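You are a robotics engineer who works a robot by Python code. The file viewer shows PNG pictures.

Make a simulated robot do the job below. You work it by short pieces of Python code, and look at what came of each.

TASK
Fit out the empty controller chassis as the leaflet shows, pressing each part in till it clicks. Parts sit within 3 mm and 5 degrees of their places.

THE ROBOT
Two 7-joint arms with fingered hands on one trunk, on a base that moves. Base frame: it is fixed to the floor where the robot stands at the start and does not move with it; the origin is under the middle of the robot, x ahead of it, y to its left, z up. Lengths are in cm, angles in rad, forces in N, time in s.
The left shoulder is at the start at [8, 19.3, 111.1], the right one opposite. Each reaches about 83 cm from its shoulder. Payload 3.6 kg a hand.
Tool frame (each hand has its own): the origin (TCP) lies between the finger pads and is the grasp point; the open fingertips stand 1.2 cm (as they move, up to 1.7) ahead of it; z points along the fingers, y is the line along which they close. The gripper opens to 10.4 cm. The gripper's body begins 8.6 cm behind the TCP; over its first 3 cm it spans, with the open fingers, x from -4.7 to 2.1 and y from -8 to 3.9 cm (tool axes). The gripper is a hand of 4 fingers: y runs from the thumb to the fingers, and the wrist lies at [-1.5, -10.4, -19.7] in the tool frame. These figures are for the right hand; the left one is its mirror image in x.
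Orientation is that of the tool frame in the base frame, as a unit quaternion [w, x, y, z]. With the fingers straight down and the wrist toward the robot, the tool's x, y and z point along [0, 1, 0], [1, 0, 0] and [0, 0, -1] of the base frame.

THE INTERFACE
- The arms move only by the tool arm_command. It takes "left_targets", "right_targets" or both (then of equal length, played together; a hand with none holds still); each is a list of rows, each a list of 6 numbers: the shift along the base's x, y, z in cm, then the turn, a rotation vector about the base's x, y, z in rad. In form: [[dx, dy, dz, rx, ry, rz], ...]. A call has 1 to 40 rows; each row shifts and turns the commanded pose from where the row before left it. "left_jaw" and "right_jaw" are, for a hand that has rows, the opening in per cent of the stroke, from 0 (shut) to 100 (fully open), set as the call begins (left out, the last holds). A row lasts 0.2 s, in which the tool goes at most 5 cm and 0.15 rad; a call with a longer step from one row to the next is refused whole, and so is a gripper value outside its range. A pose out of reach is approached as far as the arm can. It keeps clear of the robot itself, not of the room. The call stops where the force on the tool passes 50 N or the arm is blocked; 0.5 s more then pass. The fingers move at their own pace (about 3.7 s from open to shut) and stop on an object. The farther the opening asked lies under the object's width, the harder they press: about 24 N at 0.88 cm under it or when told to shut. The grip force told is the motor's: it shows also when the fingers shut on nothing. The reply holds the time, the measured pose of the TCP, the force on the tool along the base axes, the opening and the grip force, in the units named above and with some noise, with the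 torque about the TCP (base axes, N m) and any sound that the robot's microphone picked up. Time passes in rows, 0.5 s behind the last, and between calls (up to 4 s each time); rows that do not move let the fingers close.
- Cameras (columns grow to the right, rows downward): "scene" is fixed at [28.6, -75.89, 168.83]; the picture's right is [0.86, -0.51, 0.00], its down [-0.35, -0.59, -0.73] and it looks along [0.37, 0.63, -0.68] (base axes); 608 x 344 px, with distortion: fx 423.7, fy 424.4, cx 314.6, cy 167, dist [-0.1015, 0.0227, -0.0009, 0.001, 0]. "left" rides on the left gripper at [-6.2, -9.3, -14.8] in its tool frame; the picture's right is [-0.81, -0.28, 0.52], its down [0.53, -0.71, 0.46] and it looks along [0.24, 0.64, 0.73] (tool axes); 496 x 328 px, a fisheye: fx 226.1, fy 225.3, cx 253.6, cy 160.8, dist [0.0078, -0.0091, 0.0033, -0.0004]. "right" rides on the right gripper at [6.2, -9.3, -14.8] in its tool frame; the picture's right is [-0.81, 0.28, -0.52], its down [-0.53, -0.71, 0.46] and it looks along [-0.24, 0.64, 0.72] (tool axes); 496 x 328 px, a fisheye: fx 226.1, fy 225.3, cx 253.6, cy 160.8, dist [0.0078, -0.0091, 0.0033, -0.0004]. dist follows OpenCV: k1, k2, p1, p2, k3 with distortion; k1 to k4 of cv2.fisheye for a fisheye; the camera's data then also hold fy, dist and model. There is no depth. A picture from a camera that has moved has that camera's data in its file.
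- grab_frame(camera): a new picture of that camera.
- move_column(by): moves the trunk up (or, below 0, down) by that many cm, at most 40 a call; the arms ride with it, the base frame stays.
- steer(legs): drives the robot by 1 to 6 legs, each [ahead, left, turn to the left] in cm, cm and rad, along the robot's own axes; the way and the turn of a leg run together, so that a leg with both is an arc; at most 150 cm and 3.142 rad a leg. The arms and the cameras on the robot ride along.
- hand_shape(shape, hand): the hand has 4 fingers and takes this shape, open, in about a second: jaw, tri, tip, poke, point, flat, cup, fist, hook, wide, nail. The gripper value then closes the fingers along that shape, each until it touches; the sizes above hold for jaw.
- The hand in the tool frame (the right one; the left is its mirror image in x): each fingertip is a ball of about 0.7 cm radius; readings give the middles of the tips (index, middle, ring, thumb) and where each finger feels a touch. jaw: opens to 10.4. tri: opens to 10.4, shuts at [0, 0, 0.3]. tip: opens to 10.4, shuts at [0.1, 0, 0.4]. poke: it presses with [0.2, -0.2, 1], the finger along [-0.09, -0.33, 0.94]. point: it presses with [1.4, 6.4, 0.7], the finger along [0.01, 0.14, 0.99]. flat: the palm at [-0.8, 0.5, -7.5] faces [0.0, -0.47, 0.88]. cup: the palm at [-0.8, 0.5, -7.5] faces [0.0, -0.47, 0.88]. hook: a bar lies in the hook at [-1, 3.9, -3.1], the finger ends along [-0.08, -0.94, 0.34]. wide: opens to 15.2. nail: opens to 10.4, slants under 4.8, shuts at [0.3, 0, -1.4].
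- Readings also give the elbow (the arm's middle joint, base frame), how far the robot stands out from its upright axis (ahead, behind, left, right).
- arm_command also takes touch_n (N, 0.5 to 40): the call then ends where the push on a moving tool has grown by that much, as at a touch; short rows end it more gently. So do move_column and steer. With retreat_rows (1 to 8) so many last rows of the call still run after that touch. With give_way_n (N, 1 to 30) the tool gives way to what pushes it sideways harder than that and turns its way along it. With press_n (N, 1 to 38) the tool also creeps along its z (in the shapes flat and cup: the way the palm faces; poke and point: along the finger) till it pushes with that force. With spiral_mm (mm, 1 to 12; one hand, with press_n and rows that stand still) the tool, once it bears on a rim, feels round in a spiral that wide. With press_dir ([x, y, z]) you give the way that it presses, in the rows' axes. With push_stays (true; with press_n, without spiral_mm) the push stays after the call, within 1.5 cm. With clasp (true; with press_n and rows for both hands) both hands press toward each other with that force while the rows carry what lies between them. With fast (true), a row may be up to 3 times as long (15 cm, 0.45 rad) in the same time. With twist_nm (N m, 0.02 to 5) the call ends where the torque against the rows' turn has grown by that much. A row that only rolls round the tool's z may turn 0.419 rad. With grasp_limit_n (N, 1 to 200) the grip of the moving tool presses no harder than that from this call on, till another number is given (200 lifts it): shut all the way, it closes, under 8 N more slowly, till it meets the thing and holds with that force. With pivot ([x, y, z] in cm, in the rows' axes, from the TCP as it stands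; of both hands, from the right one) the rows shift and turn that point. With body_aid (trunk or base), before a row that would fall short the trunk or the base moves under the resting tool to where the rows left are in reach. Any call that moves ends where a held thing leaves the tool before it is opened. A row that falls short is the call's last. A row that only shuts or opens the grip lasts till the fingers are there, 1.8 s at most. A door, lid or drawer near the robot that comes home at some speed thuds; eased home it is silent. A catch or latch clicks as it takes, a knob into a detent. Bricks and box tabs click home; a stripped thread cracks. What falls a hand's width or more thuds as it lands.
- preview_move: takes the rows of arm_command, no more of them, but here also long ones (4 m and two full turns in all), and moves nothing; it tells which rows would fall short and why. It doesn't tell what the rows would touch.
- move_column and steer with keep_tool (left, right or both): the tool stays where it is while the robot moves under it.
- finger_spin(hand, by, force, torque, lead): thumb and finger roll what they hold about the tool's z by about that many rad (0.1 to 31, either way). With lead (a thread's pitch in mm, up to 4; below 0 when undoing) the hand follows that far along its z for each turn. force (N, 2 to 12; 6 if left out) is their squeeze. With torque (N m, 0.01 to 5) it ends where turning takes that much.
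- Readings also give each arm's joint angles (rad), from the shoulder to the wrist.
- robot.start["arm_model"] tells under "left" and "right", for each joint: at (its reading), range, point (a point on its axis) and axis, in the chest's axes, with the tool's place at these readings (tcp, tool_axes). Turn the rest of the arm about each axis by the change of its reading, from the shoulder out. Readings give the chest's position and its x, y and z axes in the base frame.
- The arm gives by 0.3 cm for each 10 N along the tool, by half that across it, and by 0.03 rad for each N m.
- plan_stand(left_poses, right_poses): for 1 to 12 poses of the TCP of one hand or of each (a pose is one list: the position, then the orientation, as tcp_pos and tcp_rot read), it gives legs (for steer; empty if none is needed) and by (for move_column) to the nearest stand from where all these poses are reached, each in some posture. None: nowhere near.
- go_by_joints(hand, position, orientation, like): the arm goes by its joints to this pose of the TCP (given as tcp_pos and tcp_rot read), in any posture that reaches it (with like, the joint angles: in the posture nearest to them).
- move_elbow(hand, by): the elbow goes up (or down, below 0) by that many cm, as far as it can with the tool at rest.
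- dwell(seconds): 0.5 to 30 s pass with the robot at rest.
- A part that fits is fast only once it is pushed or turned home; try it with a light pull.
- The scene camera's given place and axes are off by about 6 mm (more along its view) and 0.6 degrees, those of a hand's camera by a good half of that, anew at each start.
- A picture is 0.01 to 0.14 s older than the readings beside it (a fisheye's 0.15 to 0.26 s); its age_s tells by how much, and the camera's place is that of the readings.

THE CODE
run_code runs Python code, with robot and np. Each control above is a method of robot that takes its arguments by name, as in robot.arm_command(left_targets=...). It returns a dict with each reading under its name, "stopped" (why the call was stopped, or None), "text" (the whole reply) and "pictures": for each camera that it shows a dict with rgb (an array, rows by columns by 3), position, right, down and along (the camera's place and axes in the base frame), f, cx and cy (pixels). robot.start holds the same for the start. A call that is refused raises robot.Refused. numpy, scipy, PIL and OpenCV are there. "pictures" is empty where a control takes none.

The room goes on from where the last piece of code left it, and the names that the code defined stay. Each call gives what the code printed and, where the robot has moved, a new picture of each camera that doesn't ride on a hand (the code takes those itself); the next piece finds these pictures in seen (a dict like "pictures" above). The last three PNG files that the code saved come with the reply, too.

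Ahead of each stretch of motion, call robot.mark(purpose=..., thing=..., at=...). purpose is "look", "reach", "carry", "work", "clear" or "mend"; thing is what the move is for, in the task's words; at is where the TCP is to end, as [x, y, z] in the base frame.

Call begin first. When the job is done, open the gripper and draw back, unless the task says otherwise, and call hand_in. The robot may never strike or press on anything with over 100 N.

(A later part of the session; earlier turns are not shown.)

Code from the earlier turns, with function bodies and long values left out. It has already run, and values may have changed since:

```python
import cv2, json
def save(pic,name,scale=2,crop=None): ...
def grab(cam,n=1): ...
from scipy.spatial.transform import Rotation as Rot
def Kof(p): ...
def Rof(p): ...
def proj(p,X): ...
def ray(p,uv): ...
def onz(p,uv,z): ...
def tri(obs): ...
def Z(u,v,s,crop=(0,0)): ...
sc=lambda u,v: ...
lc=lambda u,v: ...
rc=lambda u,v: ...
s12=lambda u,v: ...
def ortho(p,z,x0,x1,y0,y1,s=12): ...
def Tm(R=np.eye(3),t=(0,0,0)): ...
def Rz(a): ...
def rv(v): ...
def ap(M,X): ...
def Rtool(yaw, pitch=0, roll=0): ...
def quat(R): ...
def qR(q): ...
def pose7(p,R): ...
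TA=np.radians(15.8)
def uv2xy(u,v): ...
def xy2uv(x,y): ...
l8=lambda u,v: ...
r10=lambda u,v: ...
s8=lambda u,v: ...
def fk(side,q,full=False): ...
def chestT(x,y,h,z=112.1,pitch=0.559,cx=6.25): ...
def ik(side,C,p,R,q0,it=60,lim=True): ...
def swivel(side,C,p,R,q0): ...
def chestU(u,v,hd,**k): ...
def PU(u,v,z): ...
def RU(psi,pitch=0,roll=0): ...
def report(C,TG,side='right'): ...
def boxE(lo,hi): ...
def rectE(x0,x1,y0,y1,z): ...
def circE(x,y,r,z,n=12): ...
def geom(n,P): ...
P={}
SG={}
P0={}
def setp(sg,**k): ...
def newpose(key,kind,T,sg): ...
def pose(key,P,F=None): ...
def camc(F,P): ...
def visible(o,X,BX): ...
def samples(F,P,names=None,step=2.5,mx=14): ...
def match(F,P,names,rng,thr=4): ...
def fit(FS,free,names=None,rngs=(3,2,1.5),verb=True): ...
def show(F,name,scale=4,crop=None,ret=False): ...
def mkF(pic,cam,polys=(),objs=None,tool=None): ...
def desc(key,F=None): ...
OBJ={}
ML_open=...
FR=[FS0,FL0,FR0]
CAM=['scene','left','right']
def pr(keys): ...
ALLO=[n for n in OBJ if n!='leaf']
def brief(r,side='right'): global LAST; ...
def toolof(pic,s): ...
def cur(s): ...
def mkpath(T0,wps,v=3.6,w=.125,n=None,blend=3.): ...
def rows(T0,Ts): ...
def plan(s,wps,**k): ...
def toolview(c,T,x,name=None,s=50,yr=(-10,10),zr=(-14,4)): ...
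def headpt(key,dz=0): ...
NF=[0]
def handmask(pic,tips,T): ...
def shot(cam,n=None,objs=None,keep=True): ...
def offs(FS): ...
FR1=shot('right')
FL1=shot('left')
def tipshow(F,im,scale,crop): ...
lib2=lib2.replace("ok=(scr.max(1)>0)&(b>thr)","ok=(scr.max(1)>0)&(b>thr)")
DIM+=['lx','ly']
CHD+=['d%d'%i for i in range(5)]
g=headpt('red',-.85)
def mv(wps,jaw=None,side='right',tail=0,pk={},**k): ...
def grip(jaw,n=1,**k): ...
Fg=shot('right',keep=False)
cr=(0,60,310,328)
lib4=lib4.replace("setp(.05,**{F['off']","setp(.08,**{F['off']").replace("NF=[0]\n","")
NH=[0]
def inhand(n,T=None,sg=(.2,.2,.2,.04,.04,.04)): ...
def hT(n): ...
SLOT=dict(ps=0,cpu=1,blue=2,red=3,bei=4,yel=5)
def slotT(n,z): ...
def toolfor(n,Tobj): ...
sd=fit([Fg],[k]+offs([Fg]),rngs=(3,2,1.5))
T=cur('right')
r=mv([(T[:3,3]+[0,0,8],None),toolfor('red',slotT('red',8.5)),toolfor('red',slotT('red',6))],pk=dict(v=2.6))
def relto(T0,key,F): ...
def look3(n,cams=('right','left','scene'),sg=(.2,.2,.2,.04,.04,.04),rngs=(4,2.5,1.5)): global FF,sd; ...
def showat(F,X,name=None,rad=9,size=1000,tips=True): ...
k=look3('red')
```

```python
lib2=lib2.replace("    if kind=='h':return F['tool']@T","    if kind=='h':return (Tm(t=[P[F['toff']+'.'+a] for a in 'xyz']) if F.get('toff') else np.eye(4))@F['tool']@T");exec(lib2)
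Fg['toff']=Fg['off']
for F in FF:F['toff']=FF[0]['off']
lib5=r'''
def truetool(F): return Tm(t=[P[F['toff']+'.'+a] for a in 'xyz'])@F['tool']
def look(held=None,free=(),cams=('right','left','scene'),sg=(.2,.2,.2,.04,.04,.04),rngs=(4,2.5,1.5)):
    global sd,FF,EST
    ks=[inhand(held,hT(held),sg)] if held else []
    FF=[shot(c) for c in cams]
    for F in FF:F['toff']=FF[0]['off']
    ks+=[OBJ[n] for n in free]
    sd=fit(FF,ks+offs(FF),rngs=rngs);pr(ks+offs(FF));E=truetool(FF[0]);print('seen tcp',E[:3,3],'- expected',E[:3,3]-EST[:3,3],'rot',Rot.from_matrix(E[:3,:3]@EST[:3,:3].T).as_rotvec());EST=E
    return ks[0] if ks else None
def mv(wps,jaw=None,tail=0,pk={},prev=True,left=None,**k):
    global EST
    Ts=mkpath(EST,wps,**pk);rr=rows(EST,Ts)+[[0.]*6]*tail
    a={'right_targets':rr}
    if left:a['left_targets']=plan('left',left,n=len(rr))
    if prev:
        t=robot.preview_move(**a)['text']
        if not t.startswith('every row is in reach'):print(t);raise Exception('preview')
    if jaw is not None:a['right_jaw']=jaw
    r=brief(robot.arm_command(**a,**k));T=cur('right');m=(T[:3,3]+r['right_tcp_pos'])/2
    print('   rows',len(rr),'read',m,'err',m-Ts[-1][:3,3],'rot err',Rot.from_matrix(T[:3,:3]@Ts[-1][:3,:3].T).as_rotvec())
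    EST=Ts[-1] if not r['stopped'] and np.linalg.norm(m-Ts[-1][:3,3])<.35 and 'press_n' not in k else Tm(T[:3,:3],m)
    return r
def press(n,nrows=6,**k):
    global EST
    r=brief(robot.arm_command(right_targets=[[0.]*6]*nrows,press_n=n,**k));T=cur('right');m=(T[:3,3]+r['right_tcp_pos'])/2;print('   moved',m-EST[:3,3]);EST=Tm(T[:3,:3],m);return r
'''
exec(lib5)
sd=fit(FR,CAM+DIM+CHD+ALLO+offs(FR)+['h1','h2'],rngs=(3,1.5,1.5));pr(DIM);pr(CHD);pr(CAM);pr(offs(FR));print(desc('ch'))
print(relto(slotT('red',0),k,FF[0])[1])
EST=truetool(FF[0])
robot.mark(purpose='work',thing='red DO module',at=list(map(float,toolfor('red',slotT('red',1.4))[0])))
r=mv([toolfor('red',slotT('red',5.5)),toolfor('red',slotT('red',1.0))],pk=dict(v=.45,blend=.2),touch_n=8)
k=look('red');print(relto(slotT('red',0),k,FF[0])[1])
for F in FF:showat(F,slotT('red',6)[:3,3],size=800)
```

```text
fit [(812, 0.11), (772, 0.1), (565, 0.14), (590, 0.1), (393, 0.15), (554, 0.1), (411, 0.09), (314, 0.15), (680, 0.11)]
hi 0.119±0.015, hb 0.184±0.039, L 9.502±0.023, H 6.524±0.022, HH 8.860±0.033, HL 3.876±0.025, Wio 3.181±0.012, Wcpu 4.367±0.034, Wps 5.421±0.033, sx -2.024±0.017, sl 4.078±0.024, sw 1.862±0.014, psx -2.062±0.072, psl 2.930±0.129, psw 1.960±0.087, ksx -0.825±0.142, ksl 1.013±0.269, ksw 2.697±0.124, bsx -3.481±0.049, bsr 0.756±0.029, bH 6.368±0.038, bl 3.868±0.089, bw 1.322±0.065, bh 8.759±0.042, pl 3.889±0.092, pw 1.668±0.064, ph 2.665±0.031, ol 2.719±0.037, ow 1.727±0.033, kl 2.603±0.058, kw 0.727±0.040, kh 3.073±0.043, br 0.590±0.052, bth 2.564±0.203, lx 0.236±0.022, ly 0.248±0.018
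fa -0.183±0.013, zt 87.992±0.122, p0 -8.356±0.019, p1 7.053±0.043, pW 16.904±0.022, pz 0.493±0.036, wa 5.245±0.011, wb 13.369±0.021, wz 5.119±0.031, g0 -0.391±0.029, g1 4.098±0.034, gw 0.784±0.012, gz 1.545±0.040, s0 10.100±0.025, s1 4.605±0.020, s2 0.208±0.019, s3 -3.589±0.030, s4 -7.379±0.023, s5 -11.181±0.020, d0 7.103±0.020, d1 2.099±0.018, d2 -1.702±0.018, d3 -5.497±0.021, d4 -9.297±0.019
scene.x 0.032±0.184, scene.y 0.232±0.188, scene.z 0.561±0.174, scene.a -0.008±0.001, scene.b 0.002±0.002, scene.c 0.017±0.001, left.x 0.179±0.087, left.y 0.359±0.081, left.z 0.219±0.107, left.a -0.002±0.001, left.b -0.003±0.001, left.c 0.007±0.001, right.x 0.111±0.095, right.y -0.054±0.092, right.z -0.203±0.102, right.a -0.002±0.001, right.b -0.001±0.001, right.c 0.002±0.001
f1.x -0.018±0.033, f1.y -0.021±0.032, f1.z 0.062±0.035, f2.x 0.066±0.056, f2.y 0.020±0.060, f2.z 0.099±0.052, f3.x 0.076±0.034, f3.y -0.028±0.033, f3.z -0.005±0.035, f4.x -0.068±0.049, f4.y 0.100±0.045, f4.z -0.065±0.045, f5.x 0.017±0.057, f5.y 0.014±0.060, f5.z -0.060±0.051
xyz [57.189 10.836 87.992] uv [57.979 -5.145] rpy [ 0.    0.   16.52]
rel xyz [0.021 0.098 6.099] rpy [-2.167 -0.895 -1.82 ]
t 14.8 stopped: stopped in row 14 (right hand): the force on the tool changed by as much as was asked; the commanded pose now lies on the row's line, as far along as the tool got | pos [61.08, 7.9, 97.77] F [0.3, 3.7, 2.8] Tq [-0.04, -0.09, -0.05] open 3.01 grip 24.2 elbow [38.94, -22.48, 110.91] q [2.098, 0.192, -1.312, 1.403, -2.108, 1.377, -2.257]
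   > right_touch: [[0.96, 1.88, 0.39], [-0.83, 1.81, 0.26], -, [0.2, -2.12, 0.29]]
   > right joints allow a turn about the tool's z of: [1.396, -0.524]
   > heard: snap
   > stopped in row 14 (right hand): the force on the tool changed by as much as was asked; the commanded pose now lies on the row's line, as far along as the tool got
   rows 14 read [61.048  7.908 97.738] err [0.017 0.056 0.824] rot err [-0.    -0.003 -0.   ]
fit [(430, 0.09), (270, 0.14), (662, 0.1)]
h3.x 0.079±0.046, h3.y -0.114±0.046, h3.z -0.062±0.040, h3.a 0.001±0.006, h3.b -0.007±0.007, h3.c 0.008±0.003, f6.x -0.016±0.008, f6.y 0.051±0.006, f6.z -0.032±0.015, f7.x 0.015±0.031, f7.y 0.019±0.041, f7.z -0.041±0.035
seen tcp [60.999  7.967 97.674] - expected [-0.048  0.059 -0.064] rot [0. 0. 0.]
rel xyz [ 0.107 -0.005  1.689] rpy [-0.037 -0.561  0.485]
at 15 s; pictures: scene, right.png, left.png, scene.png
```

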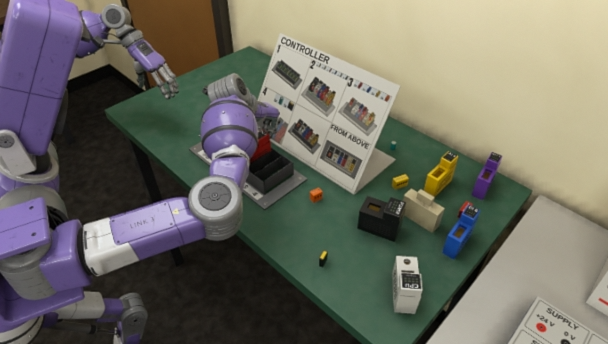

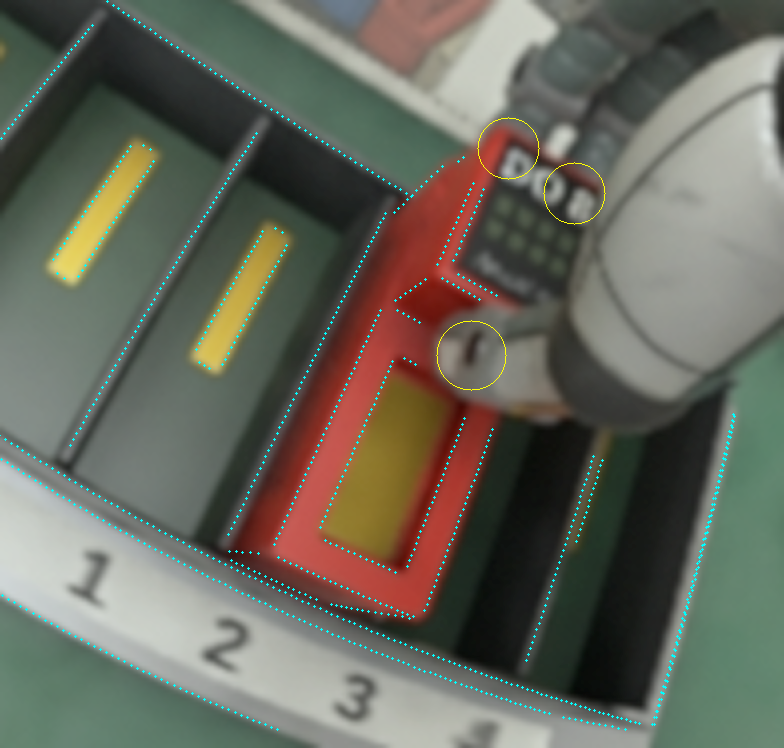

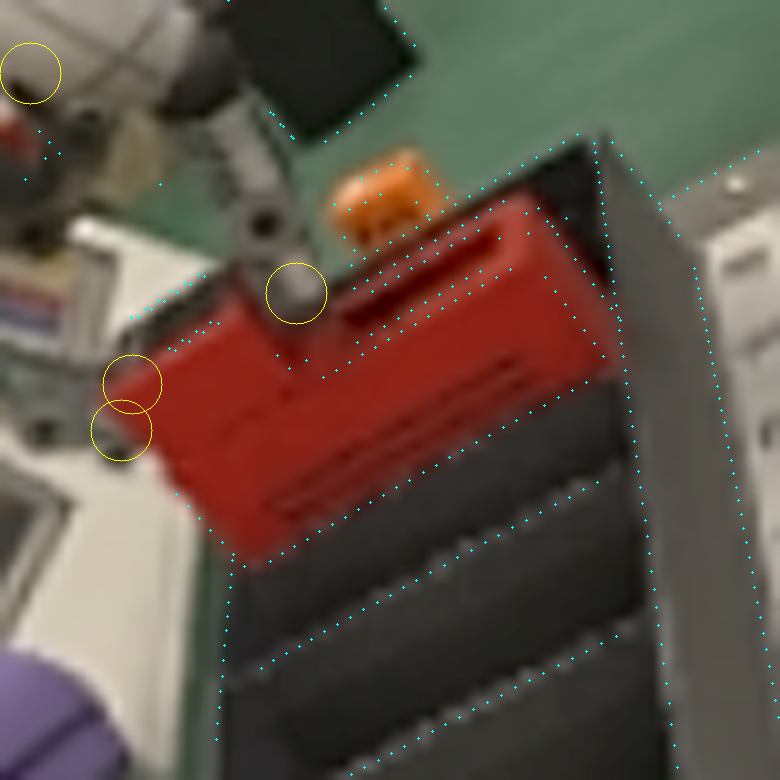

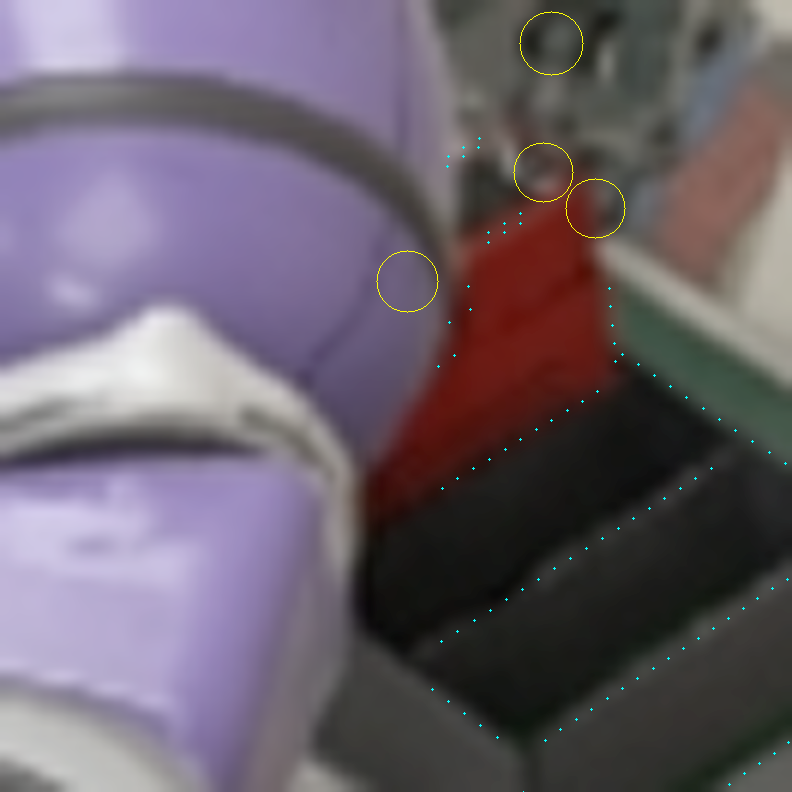

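```python
r=press(14,4)
k=look('red',cams=('right','left'));print(relto(slotT('red',0),k,FF[0])[1])
r=mv([(EST[:3,3]+[0,0,.3],None)],pk=dict(n=3),tail=2)
k=look('red',cams=('right','left'));print(relto(slotT('red',0),k,FF[0])[1])
```

```text
t 15.8 stopped: None | pos [61.06, 7.93, 97.72] F [-0.6, 1.6, 13.6] Tq [0.0, -0.06, -0.05] open 3.09 grip 24.1 elbow [39.16, -22.56, 110.78] q [2.094, 0.194, -1.314, 1.407, -2.115, 1.37, -2.253]
   > left_mean force: [-0.24, -0.28, 0.03]
   > right_mean force: [0.23, 1.96, 8.99]
   > right_touch: [[0.98, 1.87, 0.44], [-0.87, 1.79, 0.29], -, [0.06, -2.08, 0.33]]
   > right joints allow a turn about the tool's z of: [1.396, -0.524]
   moved [-0.043 -0.008  0.017]
fit [(423, 0.08), (263, 0.14)]
h4.x 0.014±0.037, h4.y -0.071±0.043, h4.z 0.099±0.041, h4.a -0.008±0.006, h4.b -0.003±0.006, h4.c -0.002±0.003, f8.x 0.136±0.008, f8.y -0.011±0.006, f8.z -0.056±0.015, f9.x -0.060±0.031, f9.y -0.087±0.041, f9.z 0.128±0.036
seen tcp [60.988  7.977 97.605] - expected [ 0.032  0.018 -0.086] rot [ 0.  0. -0.]
rel xyz [ 0.161 -0.045  1.703] rpy [-0.415 -1.053  0.327]
t 16.9 stopped: None | pos [61.05, 7.93, 97.74] F [-0.8, 3.1, 8.5] Tq [-0.03, -0.1, -0.09] open 3.09 grip 24.1 elbow [39.09, -22.54, 110.74] q [2.096, 0.194, -1.314, 1.408, -2.114, 1.372, -2.251]
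   > left_mean force: [0.14, -0.49, -0.01]
   > right_mean force: [0.29, 3.08, 8.83]
   > right_touch: [[1.03, 1.87, 0.37], [-0.87, 1.78, 0.27], -, [0.15, -1.98, 0.27]]
   > right joints allow a turn about the tool's z of: [1.396, -0.524]
   rows 5 read [60.95   7.962 97.714] err [-0.038 -0.015 -0.192] rot err [-0.001  0.001 -0.001]
fit [(427, 0.09), (267, 0.16)]
h5.x 0.011±0.041, h5.y 0.010±0.049, h5.z 0.004±0.042, h5.a 0.003±0.007, h5.b -0.000±0.006, h5.c 0.002±0.003, f10.x 0.130±0.009, f10.y -0.001±0.006, f10.z -0.086±0.015, f11.x -0.069±0.031, f11.y -0.077±0.042, f11.z 0.096±0.036
seen tcp [60.98   7.993 97.601] - expected [-0.009  0.016 -0.304] rot [-0.001  0.001 -0.001]
rel xyz [ 0.162 -0.02   1.705] rpy [-0.278 -1.018  0.404]
at 17 s; pictures: scene
```

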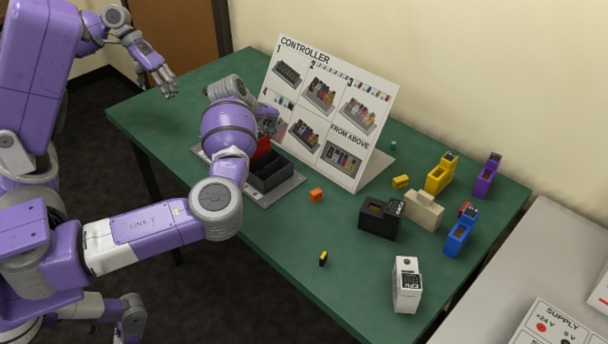

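```python
r=mv([(EST[:3,3]+[0,0,.55],None)],pk=dict(n=3),tail=2)
k=look('red',cams=('right','left'));print(relto(slotT('red',0),k,FF[0])[1])
```

```text
t 18.0 stopped: None | pos [60.99, 7.87, 97.7] F [0.4, 2.3, 0.9] Tq [0.0, -0.11, -0.09] open 3.07 grip 24.2 elbow [39.43, -22.21, 110.71] q [2.1, 0.192, -1.316, 1.405, -2.11, 1.377, -2.251]
   > left_mean force: [0.09, 0.22, 0.09]
   > right_mean force: [-0.26, 2.76, 0.76]
   > right_touch: [[0.96, 1.95, 0.46], [-0.84, 1.81, 0.37], -, [0.07, -2.05, 0.25]]
   > right joints allow a turn about the tool's z of: [1.396, -0.524]
   rows 5 read [61.005  7.966 97.722] err [ 0.026 -0.027 -0.429] rot err [-0.002  0.002 -0.001]
fit [(427, 0.08), (281, 0.15)]
h6.x 0.022±0.040, h6.y 0.001±0.046, h6.z -0.062±0.040, h6.a 0.001±0.006, h6.b -0.004±0.006, h6.c 0.000±0.003, f12.x -0.048±0.009, f12.y -0.071±0.006, f12.z -0.088±0.015, f13.x 0.080±0.031, f13.y -0.018±0.041, f13.z 0.117±0.035
seen tcp [60.973  7.991 97.656] - expected [-0.032  0.025 -0.066] rot [-0.  0.  0.]
rel xyz [ 0.16  -0.028  1.705] rpy [-0.286 -1.098  0.367]
at 18 s; pictures: scene
```

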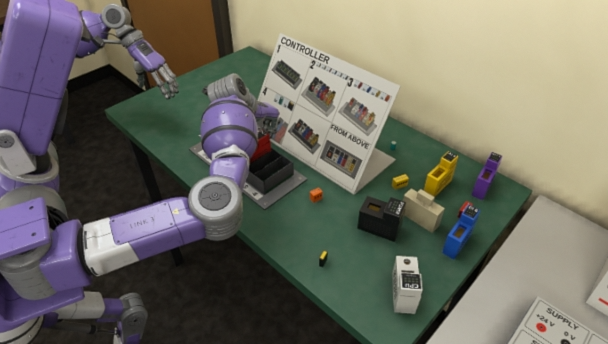

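```python
r=mv([(EST[:3,3]+[0,0,.45],None)],pk=dict(n=2),tail=2)
k=look('red',cams=('right','left'));print(relto(slotT('red',0),k,FF[0])[1])
```

```text
t 18.9 stopped: None | pos [61.04, 7.99, 97.72] F [-1.1, 4.5, -6.6] Tq [0.01, -0.18, -0.1] open 3.06 grip 24.3 elbow [39.43, -22.21, 110.71] q [2.101, 0.19, -1.316, 1.405, -2.107, 1.381, -2.253]
   > left_mean force: [-0.67, -0.14, 0.25]
   > right_mean force: [1.24, 4.92, -6.86]
   > right_touch: [[0.98, 1.94, 0.43], [-0.92, 1.83, 0.35], -, [0.0, -2.01, 0.14]]
   > right joints allow a turn about the tool's z of: [1.396, -0.524]
   rows 4 read [61.033  7.995 97.755] err [ 0.059  0.004 -0.351] rot err [-0.003  0.005 -0.001]
fit [(427, 0.1), (277, 0.14)]
h7.x 0.025±0.043, h7.y 0.021±0.044, h7.z -0.069±0.041, h7.a 0.000±0.006, h7.b 0.000±0.006, h7.c -0.001±0.003, f14.x -0.055±0.009, f14.y -0.025±0.006, f14.z -0.088±0.015, f15.x 0.091±0.030, f15.y 0.009±0.040, f15.z 0.130±0.035
seen tcp [60.97   7.974 97.703] - expected [-0.062 -0.021 -0.053] rot [0. 0. 0.]
rel xyz [ 0.135 -0.033  1.698] rpy [-0.347 -0.767  0.258]
at 19 s; pictures: scene
```

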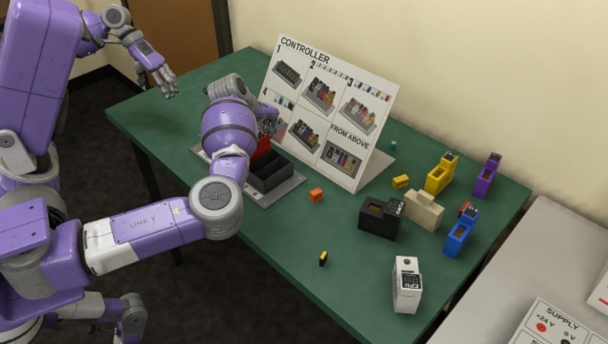

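```python
robot.mark(purpose='clear',thing='red DO module',at=list(map(float,EST[:3,3]+[0,0,6])))
grip(55)
EST=Tm(t=(0,-.1,.4))@EST
r=mv([(EST[:3,3]+[0,0,5.5],None)],pk=dict(v=2.5))
def seat(n,z=1.65):
    newpose(n+'S','ch',Tm(t=(0,P['s%d'%SLOT[n]],z)),(.15,.15,.3,.02,.02,.02));OBJ[n]=n+'S'
seat('red');look(free=['red']);print(relto(slotT('red',0),'redS',FF[0])[1])
showat(FF[0],slotT('red',6)[:3,3],size=900,rad=12)
FR=FR[:9]+FF
TG={'sPS':(60.7,5,97.7,0),'sPShi':(60.7,5,107,0),'s4':(60.7,-16.4,97.7,0),'s4hi':(60.7,-16.4,107,0),'sCPU90':(60.2,-.5,97.7,90),'sbei':(57.3,-12.5,104,90),'ps':(66.7,-49.2,96,-71),'pshi':(66.7,-49.2,105,-71),'cpuL':(53,-63.3,96,-141),'cpuW':(53,-63.3,96,-51),'cpuWhi':(53,-63.3,103,-51),'blue':(77.6,-62.9,96,5),'beige':(75,-52.3,96,0),'yel':(91,-49.1,96,0)}
report(chestU(9,-27,25),TG)
report(chestU(11,-26,25,z=122,pitch=.35,cx=4),TG)
report(chestU(17,-19,0),TG)
```

```text
t 21.1 stopped: None | pos [61.03, 7.99, 97.67] F [0.0, 0.5, 0.0] Tq [-0.04, 0.01, 0.01] open 5.66 grip 0.1 elbow [39.43, -22.21, 110.71] q [2.1, 0.19, -1.318, 1.407, -2.112, 1.379, -2.248]
   > left_mean force: [0.03, -0.25, 0.12]
   > right_mean force: [0.43, 0.54, 0.46]
   > right joints allow a turn about the tool's z of: [1.222, -0.524]
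   tips [[0.83, 3.51, 0.43], [-0.98, 3.65, 0.37], [-2.51, -0.69, -5.57], [-0.03, -3.73, 0.28]]
t 22.3 stopped: None | pos [61.03, 7.9, 103.61] F [-0.9, 0.2, -0.1] Tq [0.01, -0.04, -0.02] open 5.66 grip 0.0 elbow [39.15, -21.5, 114.27] q [2.203, 0.164, -1.265, 1.344, -2.028, 1.449, -2.299]
   > right joints allow a turn about the tool's z of: [1.222, -0.524]
   rows 4 read [ 61.04    7.948 103.671] err [0.07  0.074 0.069] rot err [ 0.001 -0.004  0.   ]
fit [(461, 0.1), (336, 0.16), (679, 0.11)]
redS.x 0.120±0.061, redS.y -0.059±0.060, redS.z 0.035±0.041, redS.a -0.008±0.008, redS.b -0.011±0.009, redS.c 0.005±0.004, f16.x -0.068±0.010, f16.y -0.121±0.007, f16.z -0.628±0.018, f17.x 0.067±0.030, f17.y -0.021±0.041, f17.z 0.140±0.034
seen tcp [ 60.983   7.875 103.104] - expected [ 0.012  0.001 -0.499] rot [ 0.001 -0.004  0.   ]
rel xyz [ 0.12  -0.059  1.685] rpy [-0.445 -0.623  0.316]
shoulder [ 24.341 -41.098]
sPS elbow z (100, 129) best margin 0.40 z 118 [ 2.361 -0.006 -1.69   1.258 -1.956  1.605 -1.458]
sPShi elbow z (114, 132) best margin 0.36 z 124 [ 2.556 -0.045 -1.688  1.123 -1.776  1.638 -1.592]
s4 elbow z (109, 131) best margin 0.41 z 121 [ 2.556  0.669 -1.845  2.084 -1.909  1.569 -1.307]
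s4hi elbow z (117, 130) best margin 0.29 z 124 [ 2.676  0.658 -1.698  1.967 -1.736  1.689 -1.467]
sCPU90 elbow z (97, 130) best margin 0.29 z 125 [ 2.67   0.338 -2.203  1.471 -0.721  0.634  2.71 ]
sbei elbow z (121, 128) best margin 0.13 z 125 [ 2.82   0.761 -2.068  1.843 -0.938  0.835  2.869]
ps elbow z (92, 118) best margin 0.09 z 117 [ 2.88   1.272 -2.293  1.98  -1.88   1.918 -0.912]
pshi elbow z (100, 100) best margin 0.00 z 100 [ 1.693 -0.035  0.523  1.887  1.723  1.993 -2.997]
cpuL elbow z (122, 135) best margin 0.32 z 129 [ 0.672  2.208 -0.524  1.934 -1.176  1.687 -0.207]
cpuW elbow z (102, 134) best margin 0.07 z 104 [ 2.609  2.168 -1.641  2.441 -2.185  1.932 -1.789]
cpuWhi elbow z (110, 130) best margin 0.15 z 126 [ 1.484  2.409 -0.836  2.362 -1.715  1.356 -1.602]
blue elbow z (110, 130) best margin 0.29 z 129 [ 0.274  2.271 -0.554  1.407 -0.262  0.414  2.666]
beige elbow z (111, 134) best margin 0.64 z 121 [ 0.576  1.921 -0.186  1.776 -1.708  0.833 -2.351]
yel elbow z (105, 122) best margin 0.58 z 117 [2.346 0.214 1.819 0.837 1.623 0.976 2.426]
shoulder [ 24.468 -40.971]
sPS elbow z (104, 134) best margin 0.41 z 120 [ 1.879  0.006 -1.642  1.285 -2.229  1.595 -1.405]
sPShi elbow z (109, 139) best margin 0.40 z 128 [ 2.133 -0.    -1.693  1.276 -1.972  1.602 -1.441]
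s4 elbow z (95, 139) best margin 0.41 z 130 [ 2.287  0.588 -2.131  2.106 -2.104  1.37  -1.086]
s4hi elbow z (117, 145) best margin 0.42 z 136 [ 2.543  0.597 -2.106  2.098 -1.838  1.372 -1.226]
sCPU90 elbow z (101, 134) best margin 0.33 z 102 [ 1.173  0.035 -0.418  1.496 -2.377  1.663  2.672]
sbei elbow z (101, 139) best margin 0.20 z 135 [ 2.587  0.683 -2.367  1.937 -0.946  0.487  2.792]
ps elbow z (95, 127) best margin 0.27 z 124 [ 2.339  1.284 -2.246  1.98  -2.029  1.736 -0.777]
pshi elbow z (124, 130) best margin 0.15 z 128 [ 2.736  1.256 -2.415  1.991 -1.872  1.859 -0.883]
cpuL elbow z (122, 141) best margin 0.51 z 134 [ 0.243  2.055 -0.53   1.931 -1.311  1.485 -0.09 ]
cpuW elbow z (100, 144) best margin 0.08 z 102 [ 2.808  2.473 -2.157  2.435 -2.661  1.873 -2.037]
cpuWhi elbow z (108, 145) best margin 0.06 z 111 [ 2.548  2.246 -1.837  2.456 -2.328  1.923 -1.846]
blue elbow z (119, 134) best margin 0.44 z 133 [-0.153  2.123 -0.454  1.404 -0.174  0.218  2.518]
beige elbow z (120, 139) best margin 0.74 z 124 [ 0.214  1.682 -0.143  1.774 -2.034  0.799 -2.235]
yel elbow z (110, 127) best margin 0.60 z 119 [1.849 0.203 1.67  0.839 2.003 0.954 2.37 ]
shoulder [ 24.946 -38.26 ]
sPS elbow z (108, 127) best margin 0.07 z 118 [ 2.378 -0.332 -1.572  1.425 -1.962  1.641 -1.398]
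sPShi elbow z (117, 131) best margin 0.07 z 126 [ 2.701 -0.329 -1.587  1.302 -1.641  1.559 -1.509]
s4 elbow z (109, 132) best margin 0.34 z 124 [ 2.607  0.338 -1.783  2.176 -1.856  1.445 -1.269]
s4hi elbow z (117, 133) best margin 0.35 z 125 [ 2.613  0.368 -1.499  2.055 -1.7    1.652 -1.465]
sCPU90 elbow z (96, 132) best margin 0.29 z 126 [ 2.667  0.044 -2.004  1.589 -0.733  0.601  2.716]
sbei elbow z (120, 132) best margin 0.20 z 128 [ 2.764  0.468 -1.895  1.919 -0.814  0.771  2.765]
ps elbow z (92, 126) best margin 0.26 z 121 [ 2.698  0.915 -2.126  2.005 -1.813  1.751 -0.928]
pshi elbow z (122, 127) best margin 0.10 z 125 [ 2.866  0.886 -2.064  1.912 -1.677  1.868 -1.074]
cpuL elbow z None best margin -0.07 z 119 [ 3.04   1.247 -2.504  1.907 -1.457  2.08  -0.184]
cpuW elbow z (105, 136) best margin 0.12 z 107 [ 2.802  1.846 -1.944  2.393 -2.14   1.77  -1.83 ]
cpuWhi elbow z (109, 136) best margin 0.20 z 130 [ 1.038  2.318 -0.453  2.317 -1.66   1.089 -1.676]
blue elbow z (97, 111) best margin 0.35 z 109 [ 2.048 -0.054  1.3    1.351  2.342  1.637  1.885]
beige elbow z (95, 122) best margin 0.50 z 115 [ 2.464  1.197 -1.844  1.758 -1.815  1.046 -2.498]
yel elbow z (105, 122) best margin 0.30 z 108 [ 1.963 -0.1    0.905  0.842  2.501  1.363  2.584]
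at 22 s; pictures: scene, right.png
```

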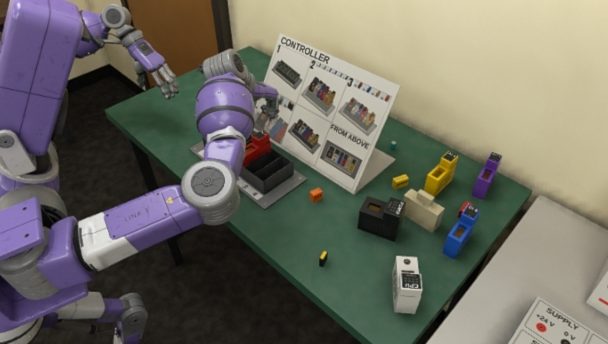

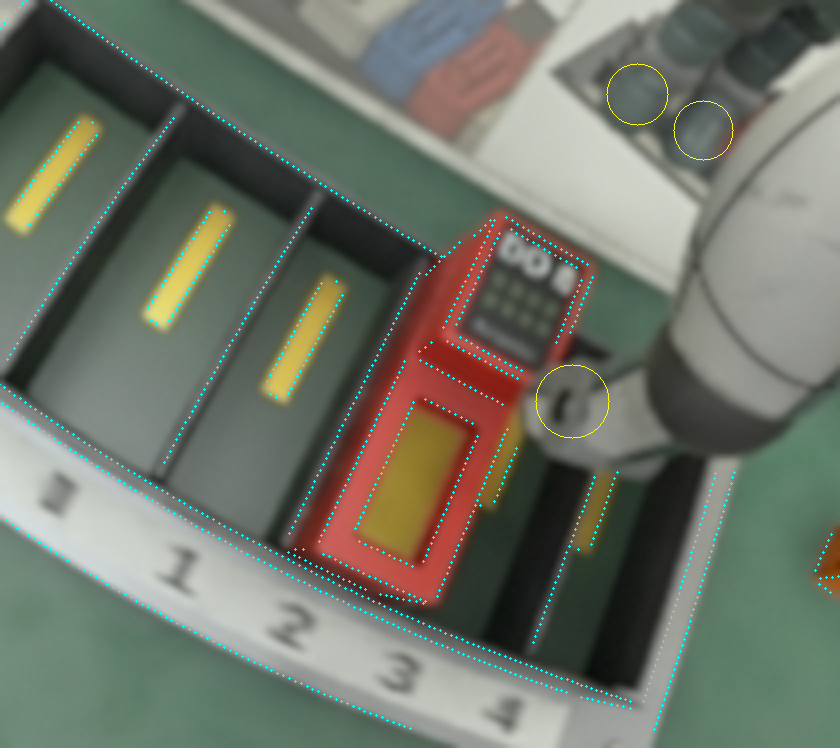

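```python
FR=FR[:9]
look(free=['red']);FR=FR[:12]
BASE=np.eye(4)
def baseU(u,v,hd): return Tm(Rz(TA+np.radians(hd)),[*uv2xy(u,v),0])
def emul(B,seq,side='right',verbose=False):
    M=BASE@np.linalg.inv(B);T0=cur(side);Ts=[M@Tm(RU(*t[3:]),PU(*t[:3])) for t in seq]
    t=robot.preview_move(**{side+'_targets':rows(T0,Ts)})['text'];return 'OK' if t.startswith('every row') else t.split('\nright fingertips')[0][:330]
def seqm(pick,place,start=(60.7,-8.7,104,0)):
    return [start,(*pick[:2],101,*pick[3:]),pick,(*pick[:2],101,*pick[3:]),((pick[0]+place[0])/2,(pick[1]+place[1])/2,108,(pick[3]+place[3])/2,*pick[4:]),(*place[:2],108,*place[3:]),place,(*place[:2],103,*place[3:])]
SEQ={'cpu':seqm((53.4,-63,96,-51),(60.2,-.5,97.7,90.7)),'ps':seqm((66.7,-49.2,96,-71),(60.7,5,97.7,.7)),'blue':seqm((77.6,-62.9,96,5),(60.7,-4.9,97.7,.7)),'bei':seqm((75,-52.3,96,0),(57.3,-12.5,97.7,90.7)),'yel':seqm((91,-49.1,96,1),(60.7,-16.3,97.7,.7))}
for st in[(17,-20,0),(14,-22,10),(11,-24,20)]:
    print(st,xy2uv(*ap(baseU(*st),[8,-19.3,0])[:2]))
    for k,s in SEQ.items():print('  ',k,emul(baseU(*st),s))
```

```text
fit [(461, 0.11), (337, 0.16), (678, 0.1)]
redS.x 0.100±0.060, redS.y -0.049±0.063, redS.z 0.025±0.041, redS.a -0.006±0.009, redS.b -0.008±0.009, redS.c 0.005±0.004, f18.x -0.066±0.010, f18.y -0.120±0.007, f18.z -0.631±0.018, f19.x 0.067±0.031, f19.y -0.021±0.041, f19.z 0.142±0.034
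seen tcp [ 60.984   7.876 103.102] - expected [ 0.001  0.001 -0.002] rot [0. 0. 0.]
(17, -20, 0) [ 25.  -39.3]
   cpu right hand would fall short: row 2, 6, 7, 8 (row 2: joint 4 at its end (1 is at the shoulder); short by 18.7 cm and 0.297 rad; another posture of the arm reaches the last pose; with body_aid the robot looks for a place from which the rows are in reach)
   ps OK
   blue right hand would fall short: row 2, 3, 4 (row 2: joint 7 at its end (1 is at the shoulder); short by 1.0 cm and 0.0 rad; another posture of the arm reaches the last pose; with body_aid the robot looks for a place from which the rows are in reach)
   bei right hand would fall short: row 6, 7, 8 (row 6: joint 7 at its end (1 is at the shoulder); short by 8.1 cm and 0.297 rad; another posture of the arm reaches the last pose; with body_aid the robot looks for a place from which the rows are in reach)
   yel OK
(14, -22, 10) [ 25.23  -39.618]
   cpu right hand would fall short: row 2, 6, 7, 8 (row 2: joint 4 at its end (1 is at the shoulder); short by 21.2 cm and 0.349 rad; another posture of the arm reaches the last pose; with body_aid the robot looks for a place from which the rows are in reach)
   ps OK
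   blue right hand would fall short: row 3 (row 3: joint 7 at its end (1 is at the shoulder); short by 5.0 cm and 0.017 rad; another posture of the arm reaches the last pose; with body_aid the robot looks for a place from which the rows are in reach)
   bei right hand would fall short: row 6, 7, 8 (row 6: joint 7 at its end (1 is at the shoulder); short by 7.5 cm and 0.279 rad; another posture of the arm reaches the last pose; with body_aid the robot looks for a place from which the rows are in reach)
   yel OK
(11, -24, 20) [ 25.119 -39.4  ]
   cpu right hand would fall short: row 2, 3, 4, 6, 7, 8 (row 2: joint 1, 4, 6 at its end (1 is at the shoulder); short by 18.7 cm and 0.297 rad; another posture of the arm reaches the last pose; with body_aid the robot looks for a place from which the rows are in reach)
   ps OK
   blue right hand would fall short: row 2, 3, 4 (row 2: joint 7 at its end (1 is at the shoulder); short by 1.2 cm and 0.0 rad; another posture of the arm reaches the last pose; with body_aid the robot looks for a place from which the rows are in reach)
   bei right hand would fall short: row 6, 7, 8 (row 6: joint 7 at its end (1 is at the shoulder); short by 7.9 cm and 0.279 rad; another posture of the arm reaches the last pose; with body_aid the robot looks for a place from which the rows are in reach)
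   yel OK
at 22 s; pictures: scene
```

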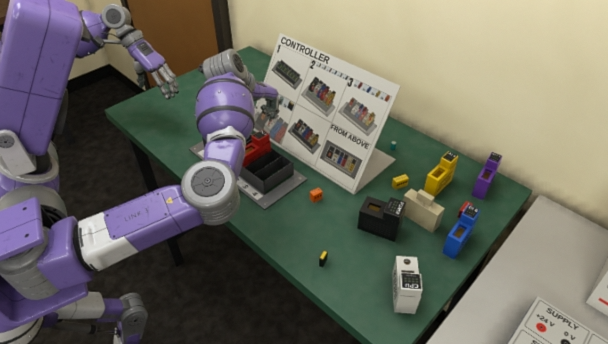

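```python
EST=Tm(t=(0,0,.5))@EST
Tc=pose('cpu',P);gp=ap(Tc,[2.35,0,P['HH']-.9]);Rg=Tc[:3,:3]@Rtool(90)
qn=np.array(LAST['right_joint angles']);C=chestT(0,0,0)
o=swivel('right',C,gp+[0,0,7],Rg,qn+[0,0,0,0,np.pi,-2*qn[5],np.pi])
c=[x for x in o if x[0]>0 and 108<x[1][2]<120 and x[2][1]>.6]
for x in c:print(x)
qt=min(c,key=lambda x:abs(x[1][2]-113))[2]
for f in np.linspace(0,1,11):
    T,pts,_=fk('right',qn+(qt-qn)*f,True);T=C@T;print(xy2uv(*T[:2,3]),T[2,3],'wrist',xy2uv(*ap(C,pts[5])[:2]),ap(C,pts[5])[2])
```

```text
(np.float64(0.6236128501525211), array([ 31.47 , -39.773, 113.844]), array([ 2.209,  0.802, -1.241,  0.887,  0.974, -1.384,  0.638]))
(np.float64(0.6025245194015509), array([ 31.658, -39.623, 113.3  ]), array([ 2.177,  0.793, -1.165,  0.887,  0.925, -1.405,  0.623]))
(np.float64(0.5819897682965662), array([ 31.858, -39.441, 112.762]), array([ 2.145,  0.783, -1.09 ,  0.887,  0.875, -1.425,  0.606]))
(np.float64(0.5620678085901434), array([ 32.07 , -39.226, 112.234]), array([ 2.116,  0.771, -1.015,  0.887,  0.824, -1.445,  0.589]))
(np.float64(0.5428245147358388), array([ 32.294, -38.977, 111.717]), array([ 2.087,  0.757, -0.94 ,  0.887,  0.772, -1.464,  0.57 ]))
(np.float64(0.5243384742080794), array([ 32.53 , -38.693, 111.212]), array([ 2.06 ,  0.741, -0.866,  0.887,  0.719, -1.483,  0.55 ]))
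(np.float64(0.5067003838893036), array([ 32.777, -38.375, 110.723]), array([ 2.035,  0.724, -0.792,  0.887,  0.665, -1.5  ,  0.528]))
(np.float64(0.49001157450607424), array([ 33.035, -38.021, 110.252]), array([ 2.011,  0.705, -0.72 ,  0.887,  0.61 , -1.517,  0.506]))
(np.float64(0.4743818212629092), array([ 33.302, -37.633, 109.802]), array([ 1.99 ,  0.685, -0.648,  0.887,  0.554, -1.533,  0.482]))
(np.float64(0.45992655784289105), array([ 33.579, -37.211, 109.377]), array([ 1.97 ,  0.663, -0.577,  0.887,  0.497, -1.547,  0.457]))
(np.float64(0.44676368429560553), array([ 33.864, -36.755, 108.979]), array([ 1.952,  0.64 , -0.507,  0.887,  0.439, -1.56 ,  0.431]))
(np.float64(0.43501021121773165), array([ 34.155, -36.267, 108.612]), array([ 1.937,  0.615, -0.437,  0.887,  0.38 , -1.572,  0.404]))
(np.float64(0.6236128501525211), array([ 31.47 , -39.773, 113.844]), array([ 2.209,  0.802, -1.241,  0.887,  0.974, -1.384,  0.638]))
(np.float64(0.645233365089654), array([ 31.295, -39.89 , 114.395]), array([ 2.242,  0.809, -1.318,  0.887,  1.023, -1.362,  0.652]))
(np.float64(0.6673378960397025), array([ 31.132, -39.976, 114.95 ]), array([ 2.275,  0.814, -1.394,  0.887,  1.071, -1.34 ,  0.665]))
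(np.float64(0.6580772923052809), array([ 30.981, -40.031, 115.51 ]), array([ 2.309,  0.817, -1.471,  0.887,  1.119, -1.317,  0.677]))
(np.float64(0.6238958664693595), array([ 30.842, -40.056, 116.073]), array([ 2.343,  0.818, -1.547,  0.887,  1.167, -1.294,  0.688]))
(np.float64(0.589668243813426), array([ 30.716, -40.05 , 116.639]), array([ 2.377,  0.818, -1.624,  0.887,  1.215, -1.271,  0.698]))
(np.float64(0.5555878210931411), array([ 30.601, -40.014, 117.207]), array([ 2.411,  0.816, -1.701,  0.887,  1.263, -1.247,  0.707]))
(np.float64(0.5218484139795603), array([ 30.5  , -39.947, 117.777]), array([ 2.445,  0.812, -1.777,  0.887,  1.312, -1.222,  0.714]))
(np.float64(0.48864398783995), array([ 30.412, -39.85 , 118.347]), array([ 2.478,  0.806, -1.853,  0.887,  1.361, -1.198,  0.72 ]))
(np.float64(0.45616807753939614), array([ 30.337, -39.721, 118.917]), array([ 2.511,  0.799, -1.929,  0.887,  1.411, -1.172,  0.726]))
(np.float64(0.4246127309792902), array([ 30.275, -39.56 , 119.486]), array([ 2.542,  0.79 , -2.004,  0.887,  1.461, -1.147,  0.729]))
[60.761 -9.004] 103.64260339583878 wrist [ 50.621 -11.577] 123.41776637723167
[61.698 -4.228] 107.18874455889268 wrist [ 51.919 -15.753] 123.682583391183
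[63.589 -2.726] 114.71223409167885 wrist [ 52.845 -20.084] 123.86390758729934
[66.621 -6.499] 123.8713120375889 wrist [ 53.381 -24.532] 123.96337837757538
[ 69.957 -15.877] 131.48967973937238 wrist [ 53.513 -29.058] 123.98354737776143
[ 72.228 -29.189] 134.88368362964195 wrist [ 53.233 -33.62 ] 123.92780345197387
[ 72.285 -43.367] 132.9376667825335 wrist [ 52.535 -38.177] 123.80028845442368
[ 69.763 -55.176] 126.43737821801467 wrist [ 51.419 -42.687] 123.60580499448695
[ 65.146 -62.42 ] 117.58626049503002 wrist [ 49.889 -47.107] 123.34971740077367
[ 59.395 -64.571] 109.03877059494178 wrist [ 47.952 -51.396] 123.03784696209314
[ 53.411 -62.64 ] 102.95195899932509 wrist [ 45.623 -55.514] 122.67636250138754
at 22 s; pictures: none, as the robot has not moved
```

```python
robot.mark(purpose='reach',thing='white CPU module',at=list(map(float,gp)))
try:
    r=brief(robot.go_by_joints(hand='right',position=list(map(float,gp+[0,0,7])),orientation=quat(Rg),like=list(map(float,qt))))
    EST=Tm(Rg,gp+[0,0,7]);look(free=['cpu']);showat(FF[0],gp,rad=12)
except robot.Refused as e: print('refused',e)
```

```text
t 26.9 stopped: None | pos [68.37, -45.66, 102.87] F [-0.1, -0.2, -0.4] Tq [-0.02, -0.01, 0.0] open 5.67 grip 0.0 elbow [32.19, -39.6, 112.27] q [2.117, 0.771, -1.023, 0.888, 0.827, -1.447, 0.593]
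fit [(681, 0.3), (373, 0.16), (551, 0.13)]
cpu.x -0.379±0.020, cpu.y -0.346±0.017, cpu.c 0.028±0.005, f20.x 0.284±0.019, f20.y 0.365±0.011, f20.z 0.081±0.021, f21.x 0.073±0.030, f21.y -0.008±0.039, f21.z 0.119±0.033
seen tcp [ 68.788 -45.33  103.06 ] - expected [0.34  0.4   0.108] rot [ 0.001  0.003 -0.001]
at 27 s; pictures: scene, right.png
```

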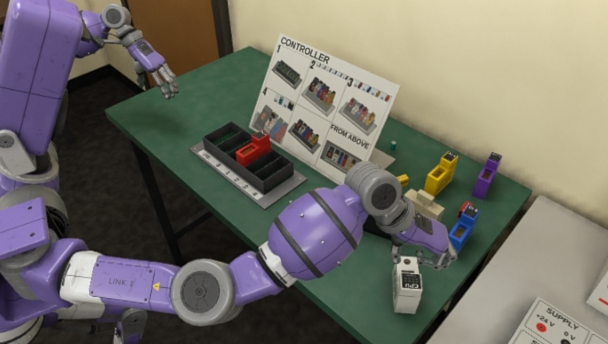

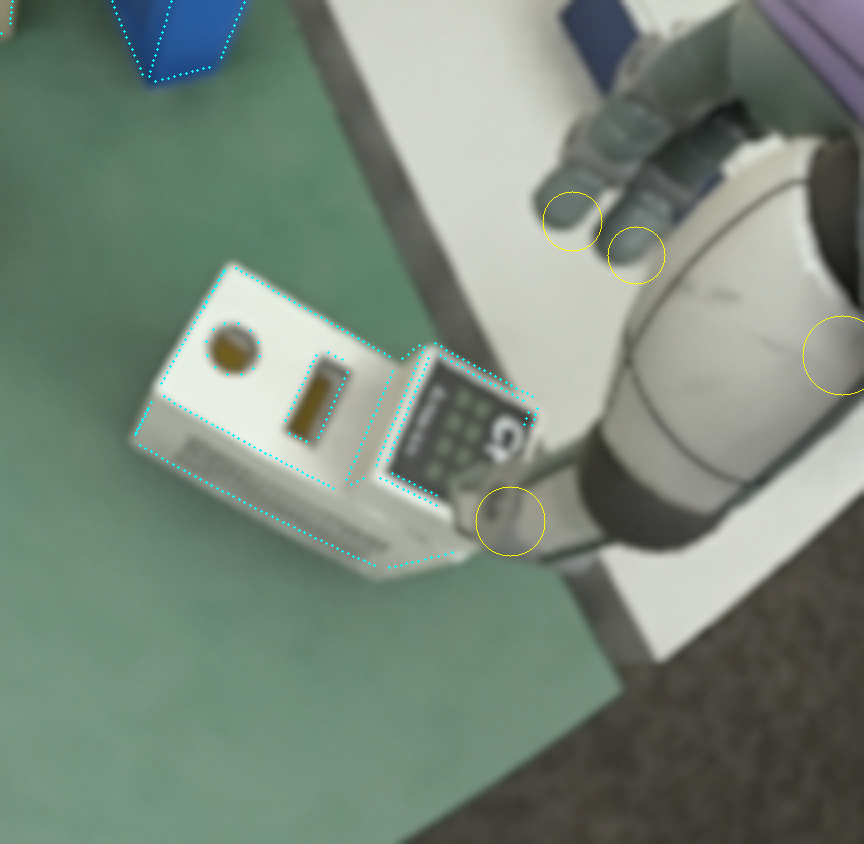

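```python
EST=Tm(Rg,gp+[0,0,7])
for a in'xyc':P['cpu.'+a]=0
fit(FR,['cpu'],names=['cpu'])
r=mv([(gp+[0,0,3.2],Rg)],jaw=60,pk=dict(v=2),tail=1)
look(free=['cpu']);FR+=FF[:1]
lib4=lib4.replace("def offs","def offs_").replace("def offs_(FS)","def offs(FS)")
def tipshow(F,im,scale,crop):
    c=camc(F,P)
    for i,p in enumerate(F['read']['right_fingertips']):
        if i==2:continue
        X=ap(truetool(F),p);u=(proj(c,X)[0]-crop[:2]+.5)*scale;cv2.circle(im,(int(u[0]),int(u[1])),int(scale*c['f']*.7/np.linalg.norm(X-c['position'])),(255,255,0),1)
    return im
sd=fit(FR,CAM+DIM+CHD+ALLO+offs(FR)+['h1','h2','redS'],rngs=(2.5,1.5));pr(DIM);pr(CHD);pr(CAM);pr(offs(FR));print(desc('ch'),desc('cpu'))
cr=(0,0,400,328);save(tipshow(FF[0],show(FF[0],'',4,cr,True),4,cr),'r.png',1)
```

```text
fit [(119, 0.11), (23, 0.2), (20, 0.11), (30, 0.08), (31, 0.17), (7, 0.25), (15, 0.19), (36, 0.23), (119, 0.12), (7, 0.18), (36, 0.21), (119, 0.12), (120, 0.24), (36, 0.19), (108, 0.12)]
t 28.2 stopped: None | pos [68.35, -45.59, 99.18] F [-0.1, 0.0, 0.4] Tq [0.01, -0.02, 0.03] open 6.02 grip 0.1 elbow [31.42, -40.23, 110.21] q [2.025, 0.803, -1.014, 0.951, 0.822, -1.398, 0.639]
   > right joints allow a turn about the tool's z of: [0.698, -0.873]
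   rows 5 read [ 68.417 -45.665  99.16 ] err [-0.032  0.066  0.008] rot err [-0.001  0.002 -0.001]
fit [(784, 0.17), (373, 0.15), (570, 0.12)]
cpu.x -0.392±0.014, cpu.y -0.293±0.012, cpu.c 0.007±0.003, f22.x 0.150±0.013, f22.y 0.249±0.007, f22.z -0.090±0.015, f23.x 0.069±0.030, f23.y -0.024±0.039, f23.z 0.137±0.032
seen tcp [ 68.634 -45.491  99.05 ] - expected [ 0.185  0.239 -0.102] rot [-0.001  0.002 -0.001]
fit [(809, 0.12), (771, 0.11), (565, 0.16), (588, 0.11), (394, 0.14), (553, 0.12), (416, 0.1), (315, 0.16), (677, 0.12), (465, 0.1), (337, 0.15), (675, 0.11), (703, 0.28), (371, 0.15), (551, 0.11), (791, 0.13), (372, 0.15), (573, 0.12), (791, 0.13)]
hi 0.120±0.010, hb 0.119±0.017, L 9.528±0.014, H 6.502±0.014, HH 8.843±0.020, HL 3.890±0.013, Wio 3.179±0.008, Wcpu 4.387±0.014, Wps 5.427±0.016, sx -2.028±0.012, sl 4.103±0.019, sw 1.881±0.011, psx -2.052±0.022, psl 2.943±0.040, psw 1.900±0.023, ksx -0.759±0.013, ksl 1.082±0.019, ksw 2.691±0.034, bsx -3.467±0.017, bsr 0.757±0.011, bH 6.401±0.020, bl 3.916±0.037, bw 1.352±0.024, bh 8.794±0.020, pl 3.852±0.057, pw 1.719±0.034, ph 2.663±0.024, ol 2.717±0.032, ow 1.737±0.029, kl 2.612±0.046, kw 0.804±0.038, kh 2.967±0.040, br 0.588±0.034, bth 2.579±0.157, lx 0.255±0.011, ly 0.227±0.015
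fa -0.194±0.012, zt 88.046±0.118, p0 -8.376±0.014, p1 7.059±0.036, pW 16.935±0.016, pz 0.486±0.025, wa 5.262±0.009, wb 13.381±0.016, wz 5.112±0.023, g0 -0.393±0.024, g1 4.104±0.029, gw 0.789±0.010, gz 1.536±0.033, s0 10.124±0.019, s1 4.617±0.015, s2 0.211±0.014, s3 -3.595±0.030, s4 -7.391±0.018, s5 -11.199±0.016, d0 7.120±0.015, d1 2.104±0.014, d2 -1.707±0.014, d3 -5.504±0.019, d4 -9.316±0.015
scene.x -0.573±0.107, scene.y 0.390±0.137, scene.z 0.337±0.125, scene.a -0.010±0.001, scene.b -0.002±0.001, scene.c 0.015±0.001, left.x 0.132±0.076, left.y 0.440±0.068, left.z 0.021±0.095, left.a -0.004±0.001, left.b -0.004±0.001, left.c 0.004±0.001, right.x -0.014±0.076, right.y 0.043±0.072, right.z -0.368±0.090, right.a -0.000±0.001, right.b -0.002±0.001, right.c -0.001±0.001
f1.x -0.023±0.025, f1.y -0.086±0.021, f1.z 0.127±0.028, f2.x 0.020±0.043, f2.y 0.023±0.049, f2.z 0.044±0.041, f3.x 0.068±0.028, f3.y -0.097±0.023, f3.z 0.069±0.028, f4.x 0.007±0.035, f4.y 0.131±0.030, f4.z 0.024±0.034, f5.x -0.024±0.044, f5.y 0.017±0.050, f5.z -0.118±0.044, f18.x 0.012±0.035, f18.y -0.084±0.030, f18.z -0.543±0.035, f19.x 0.023±0.043, f19.y -0.013±0.049, f19.z 0.085±0.043, f20.x 0.162±0.045, f20.y 0.169±0.046, f20.z 0.145±0.034, f21.x 0.035±0.043, f21.y -0.004±0.049, f21.z 0.059±0.043, f22.x -0.005±0.045, f22.y 0.011±0.046, f22.z -0.052±0.030, f23.x 0.026±0.043, f23.y -0.015±0.049, f23.z 0.079±0.043
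xyz [57.047 10.885 88.046] uv [57.855 -5.059] rpy [ 0.     0.    16.364] xyz [ 69.454 -43.835  88.046] uv [ 54.895 -61.09 ] rpy [   0.       0.    -125.017]
at 28 s; pictures: scene, r.png
```

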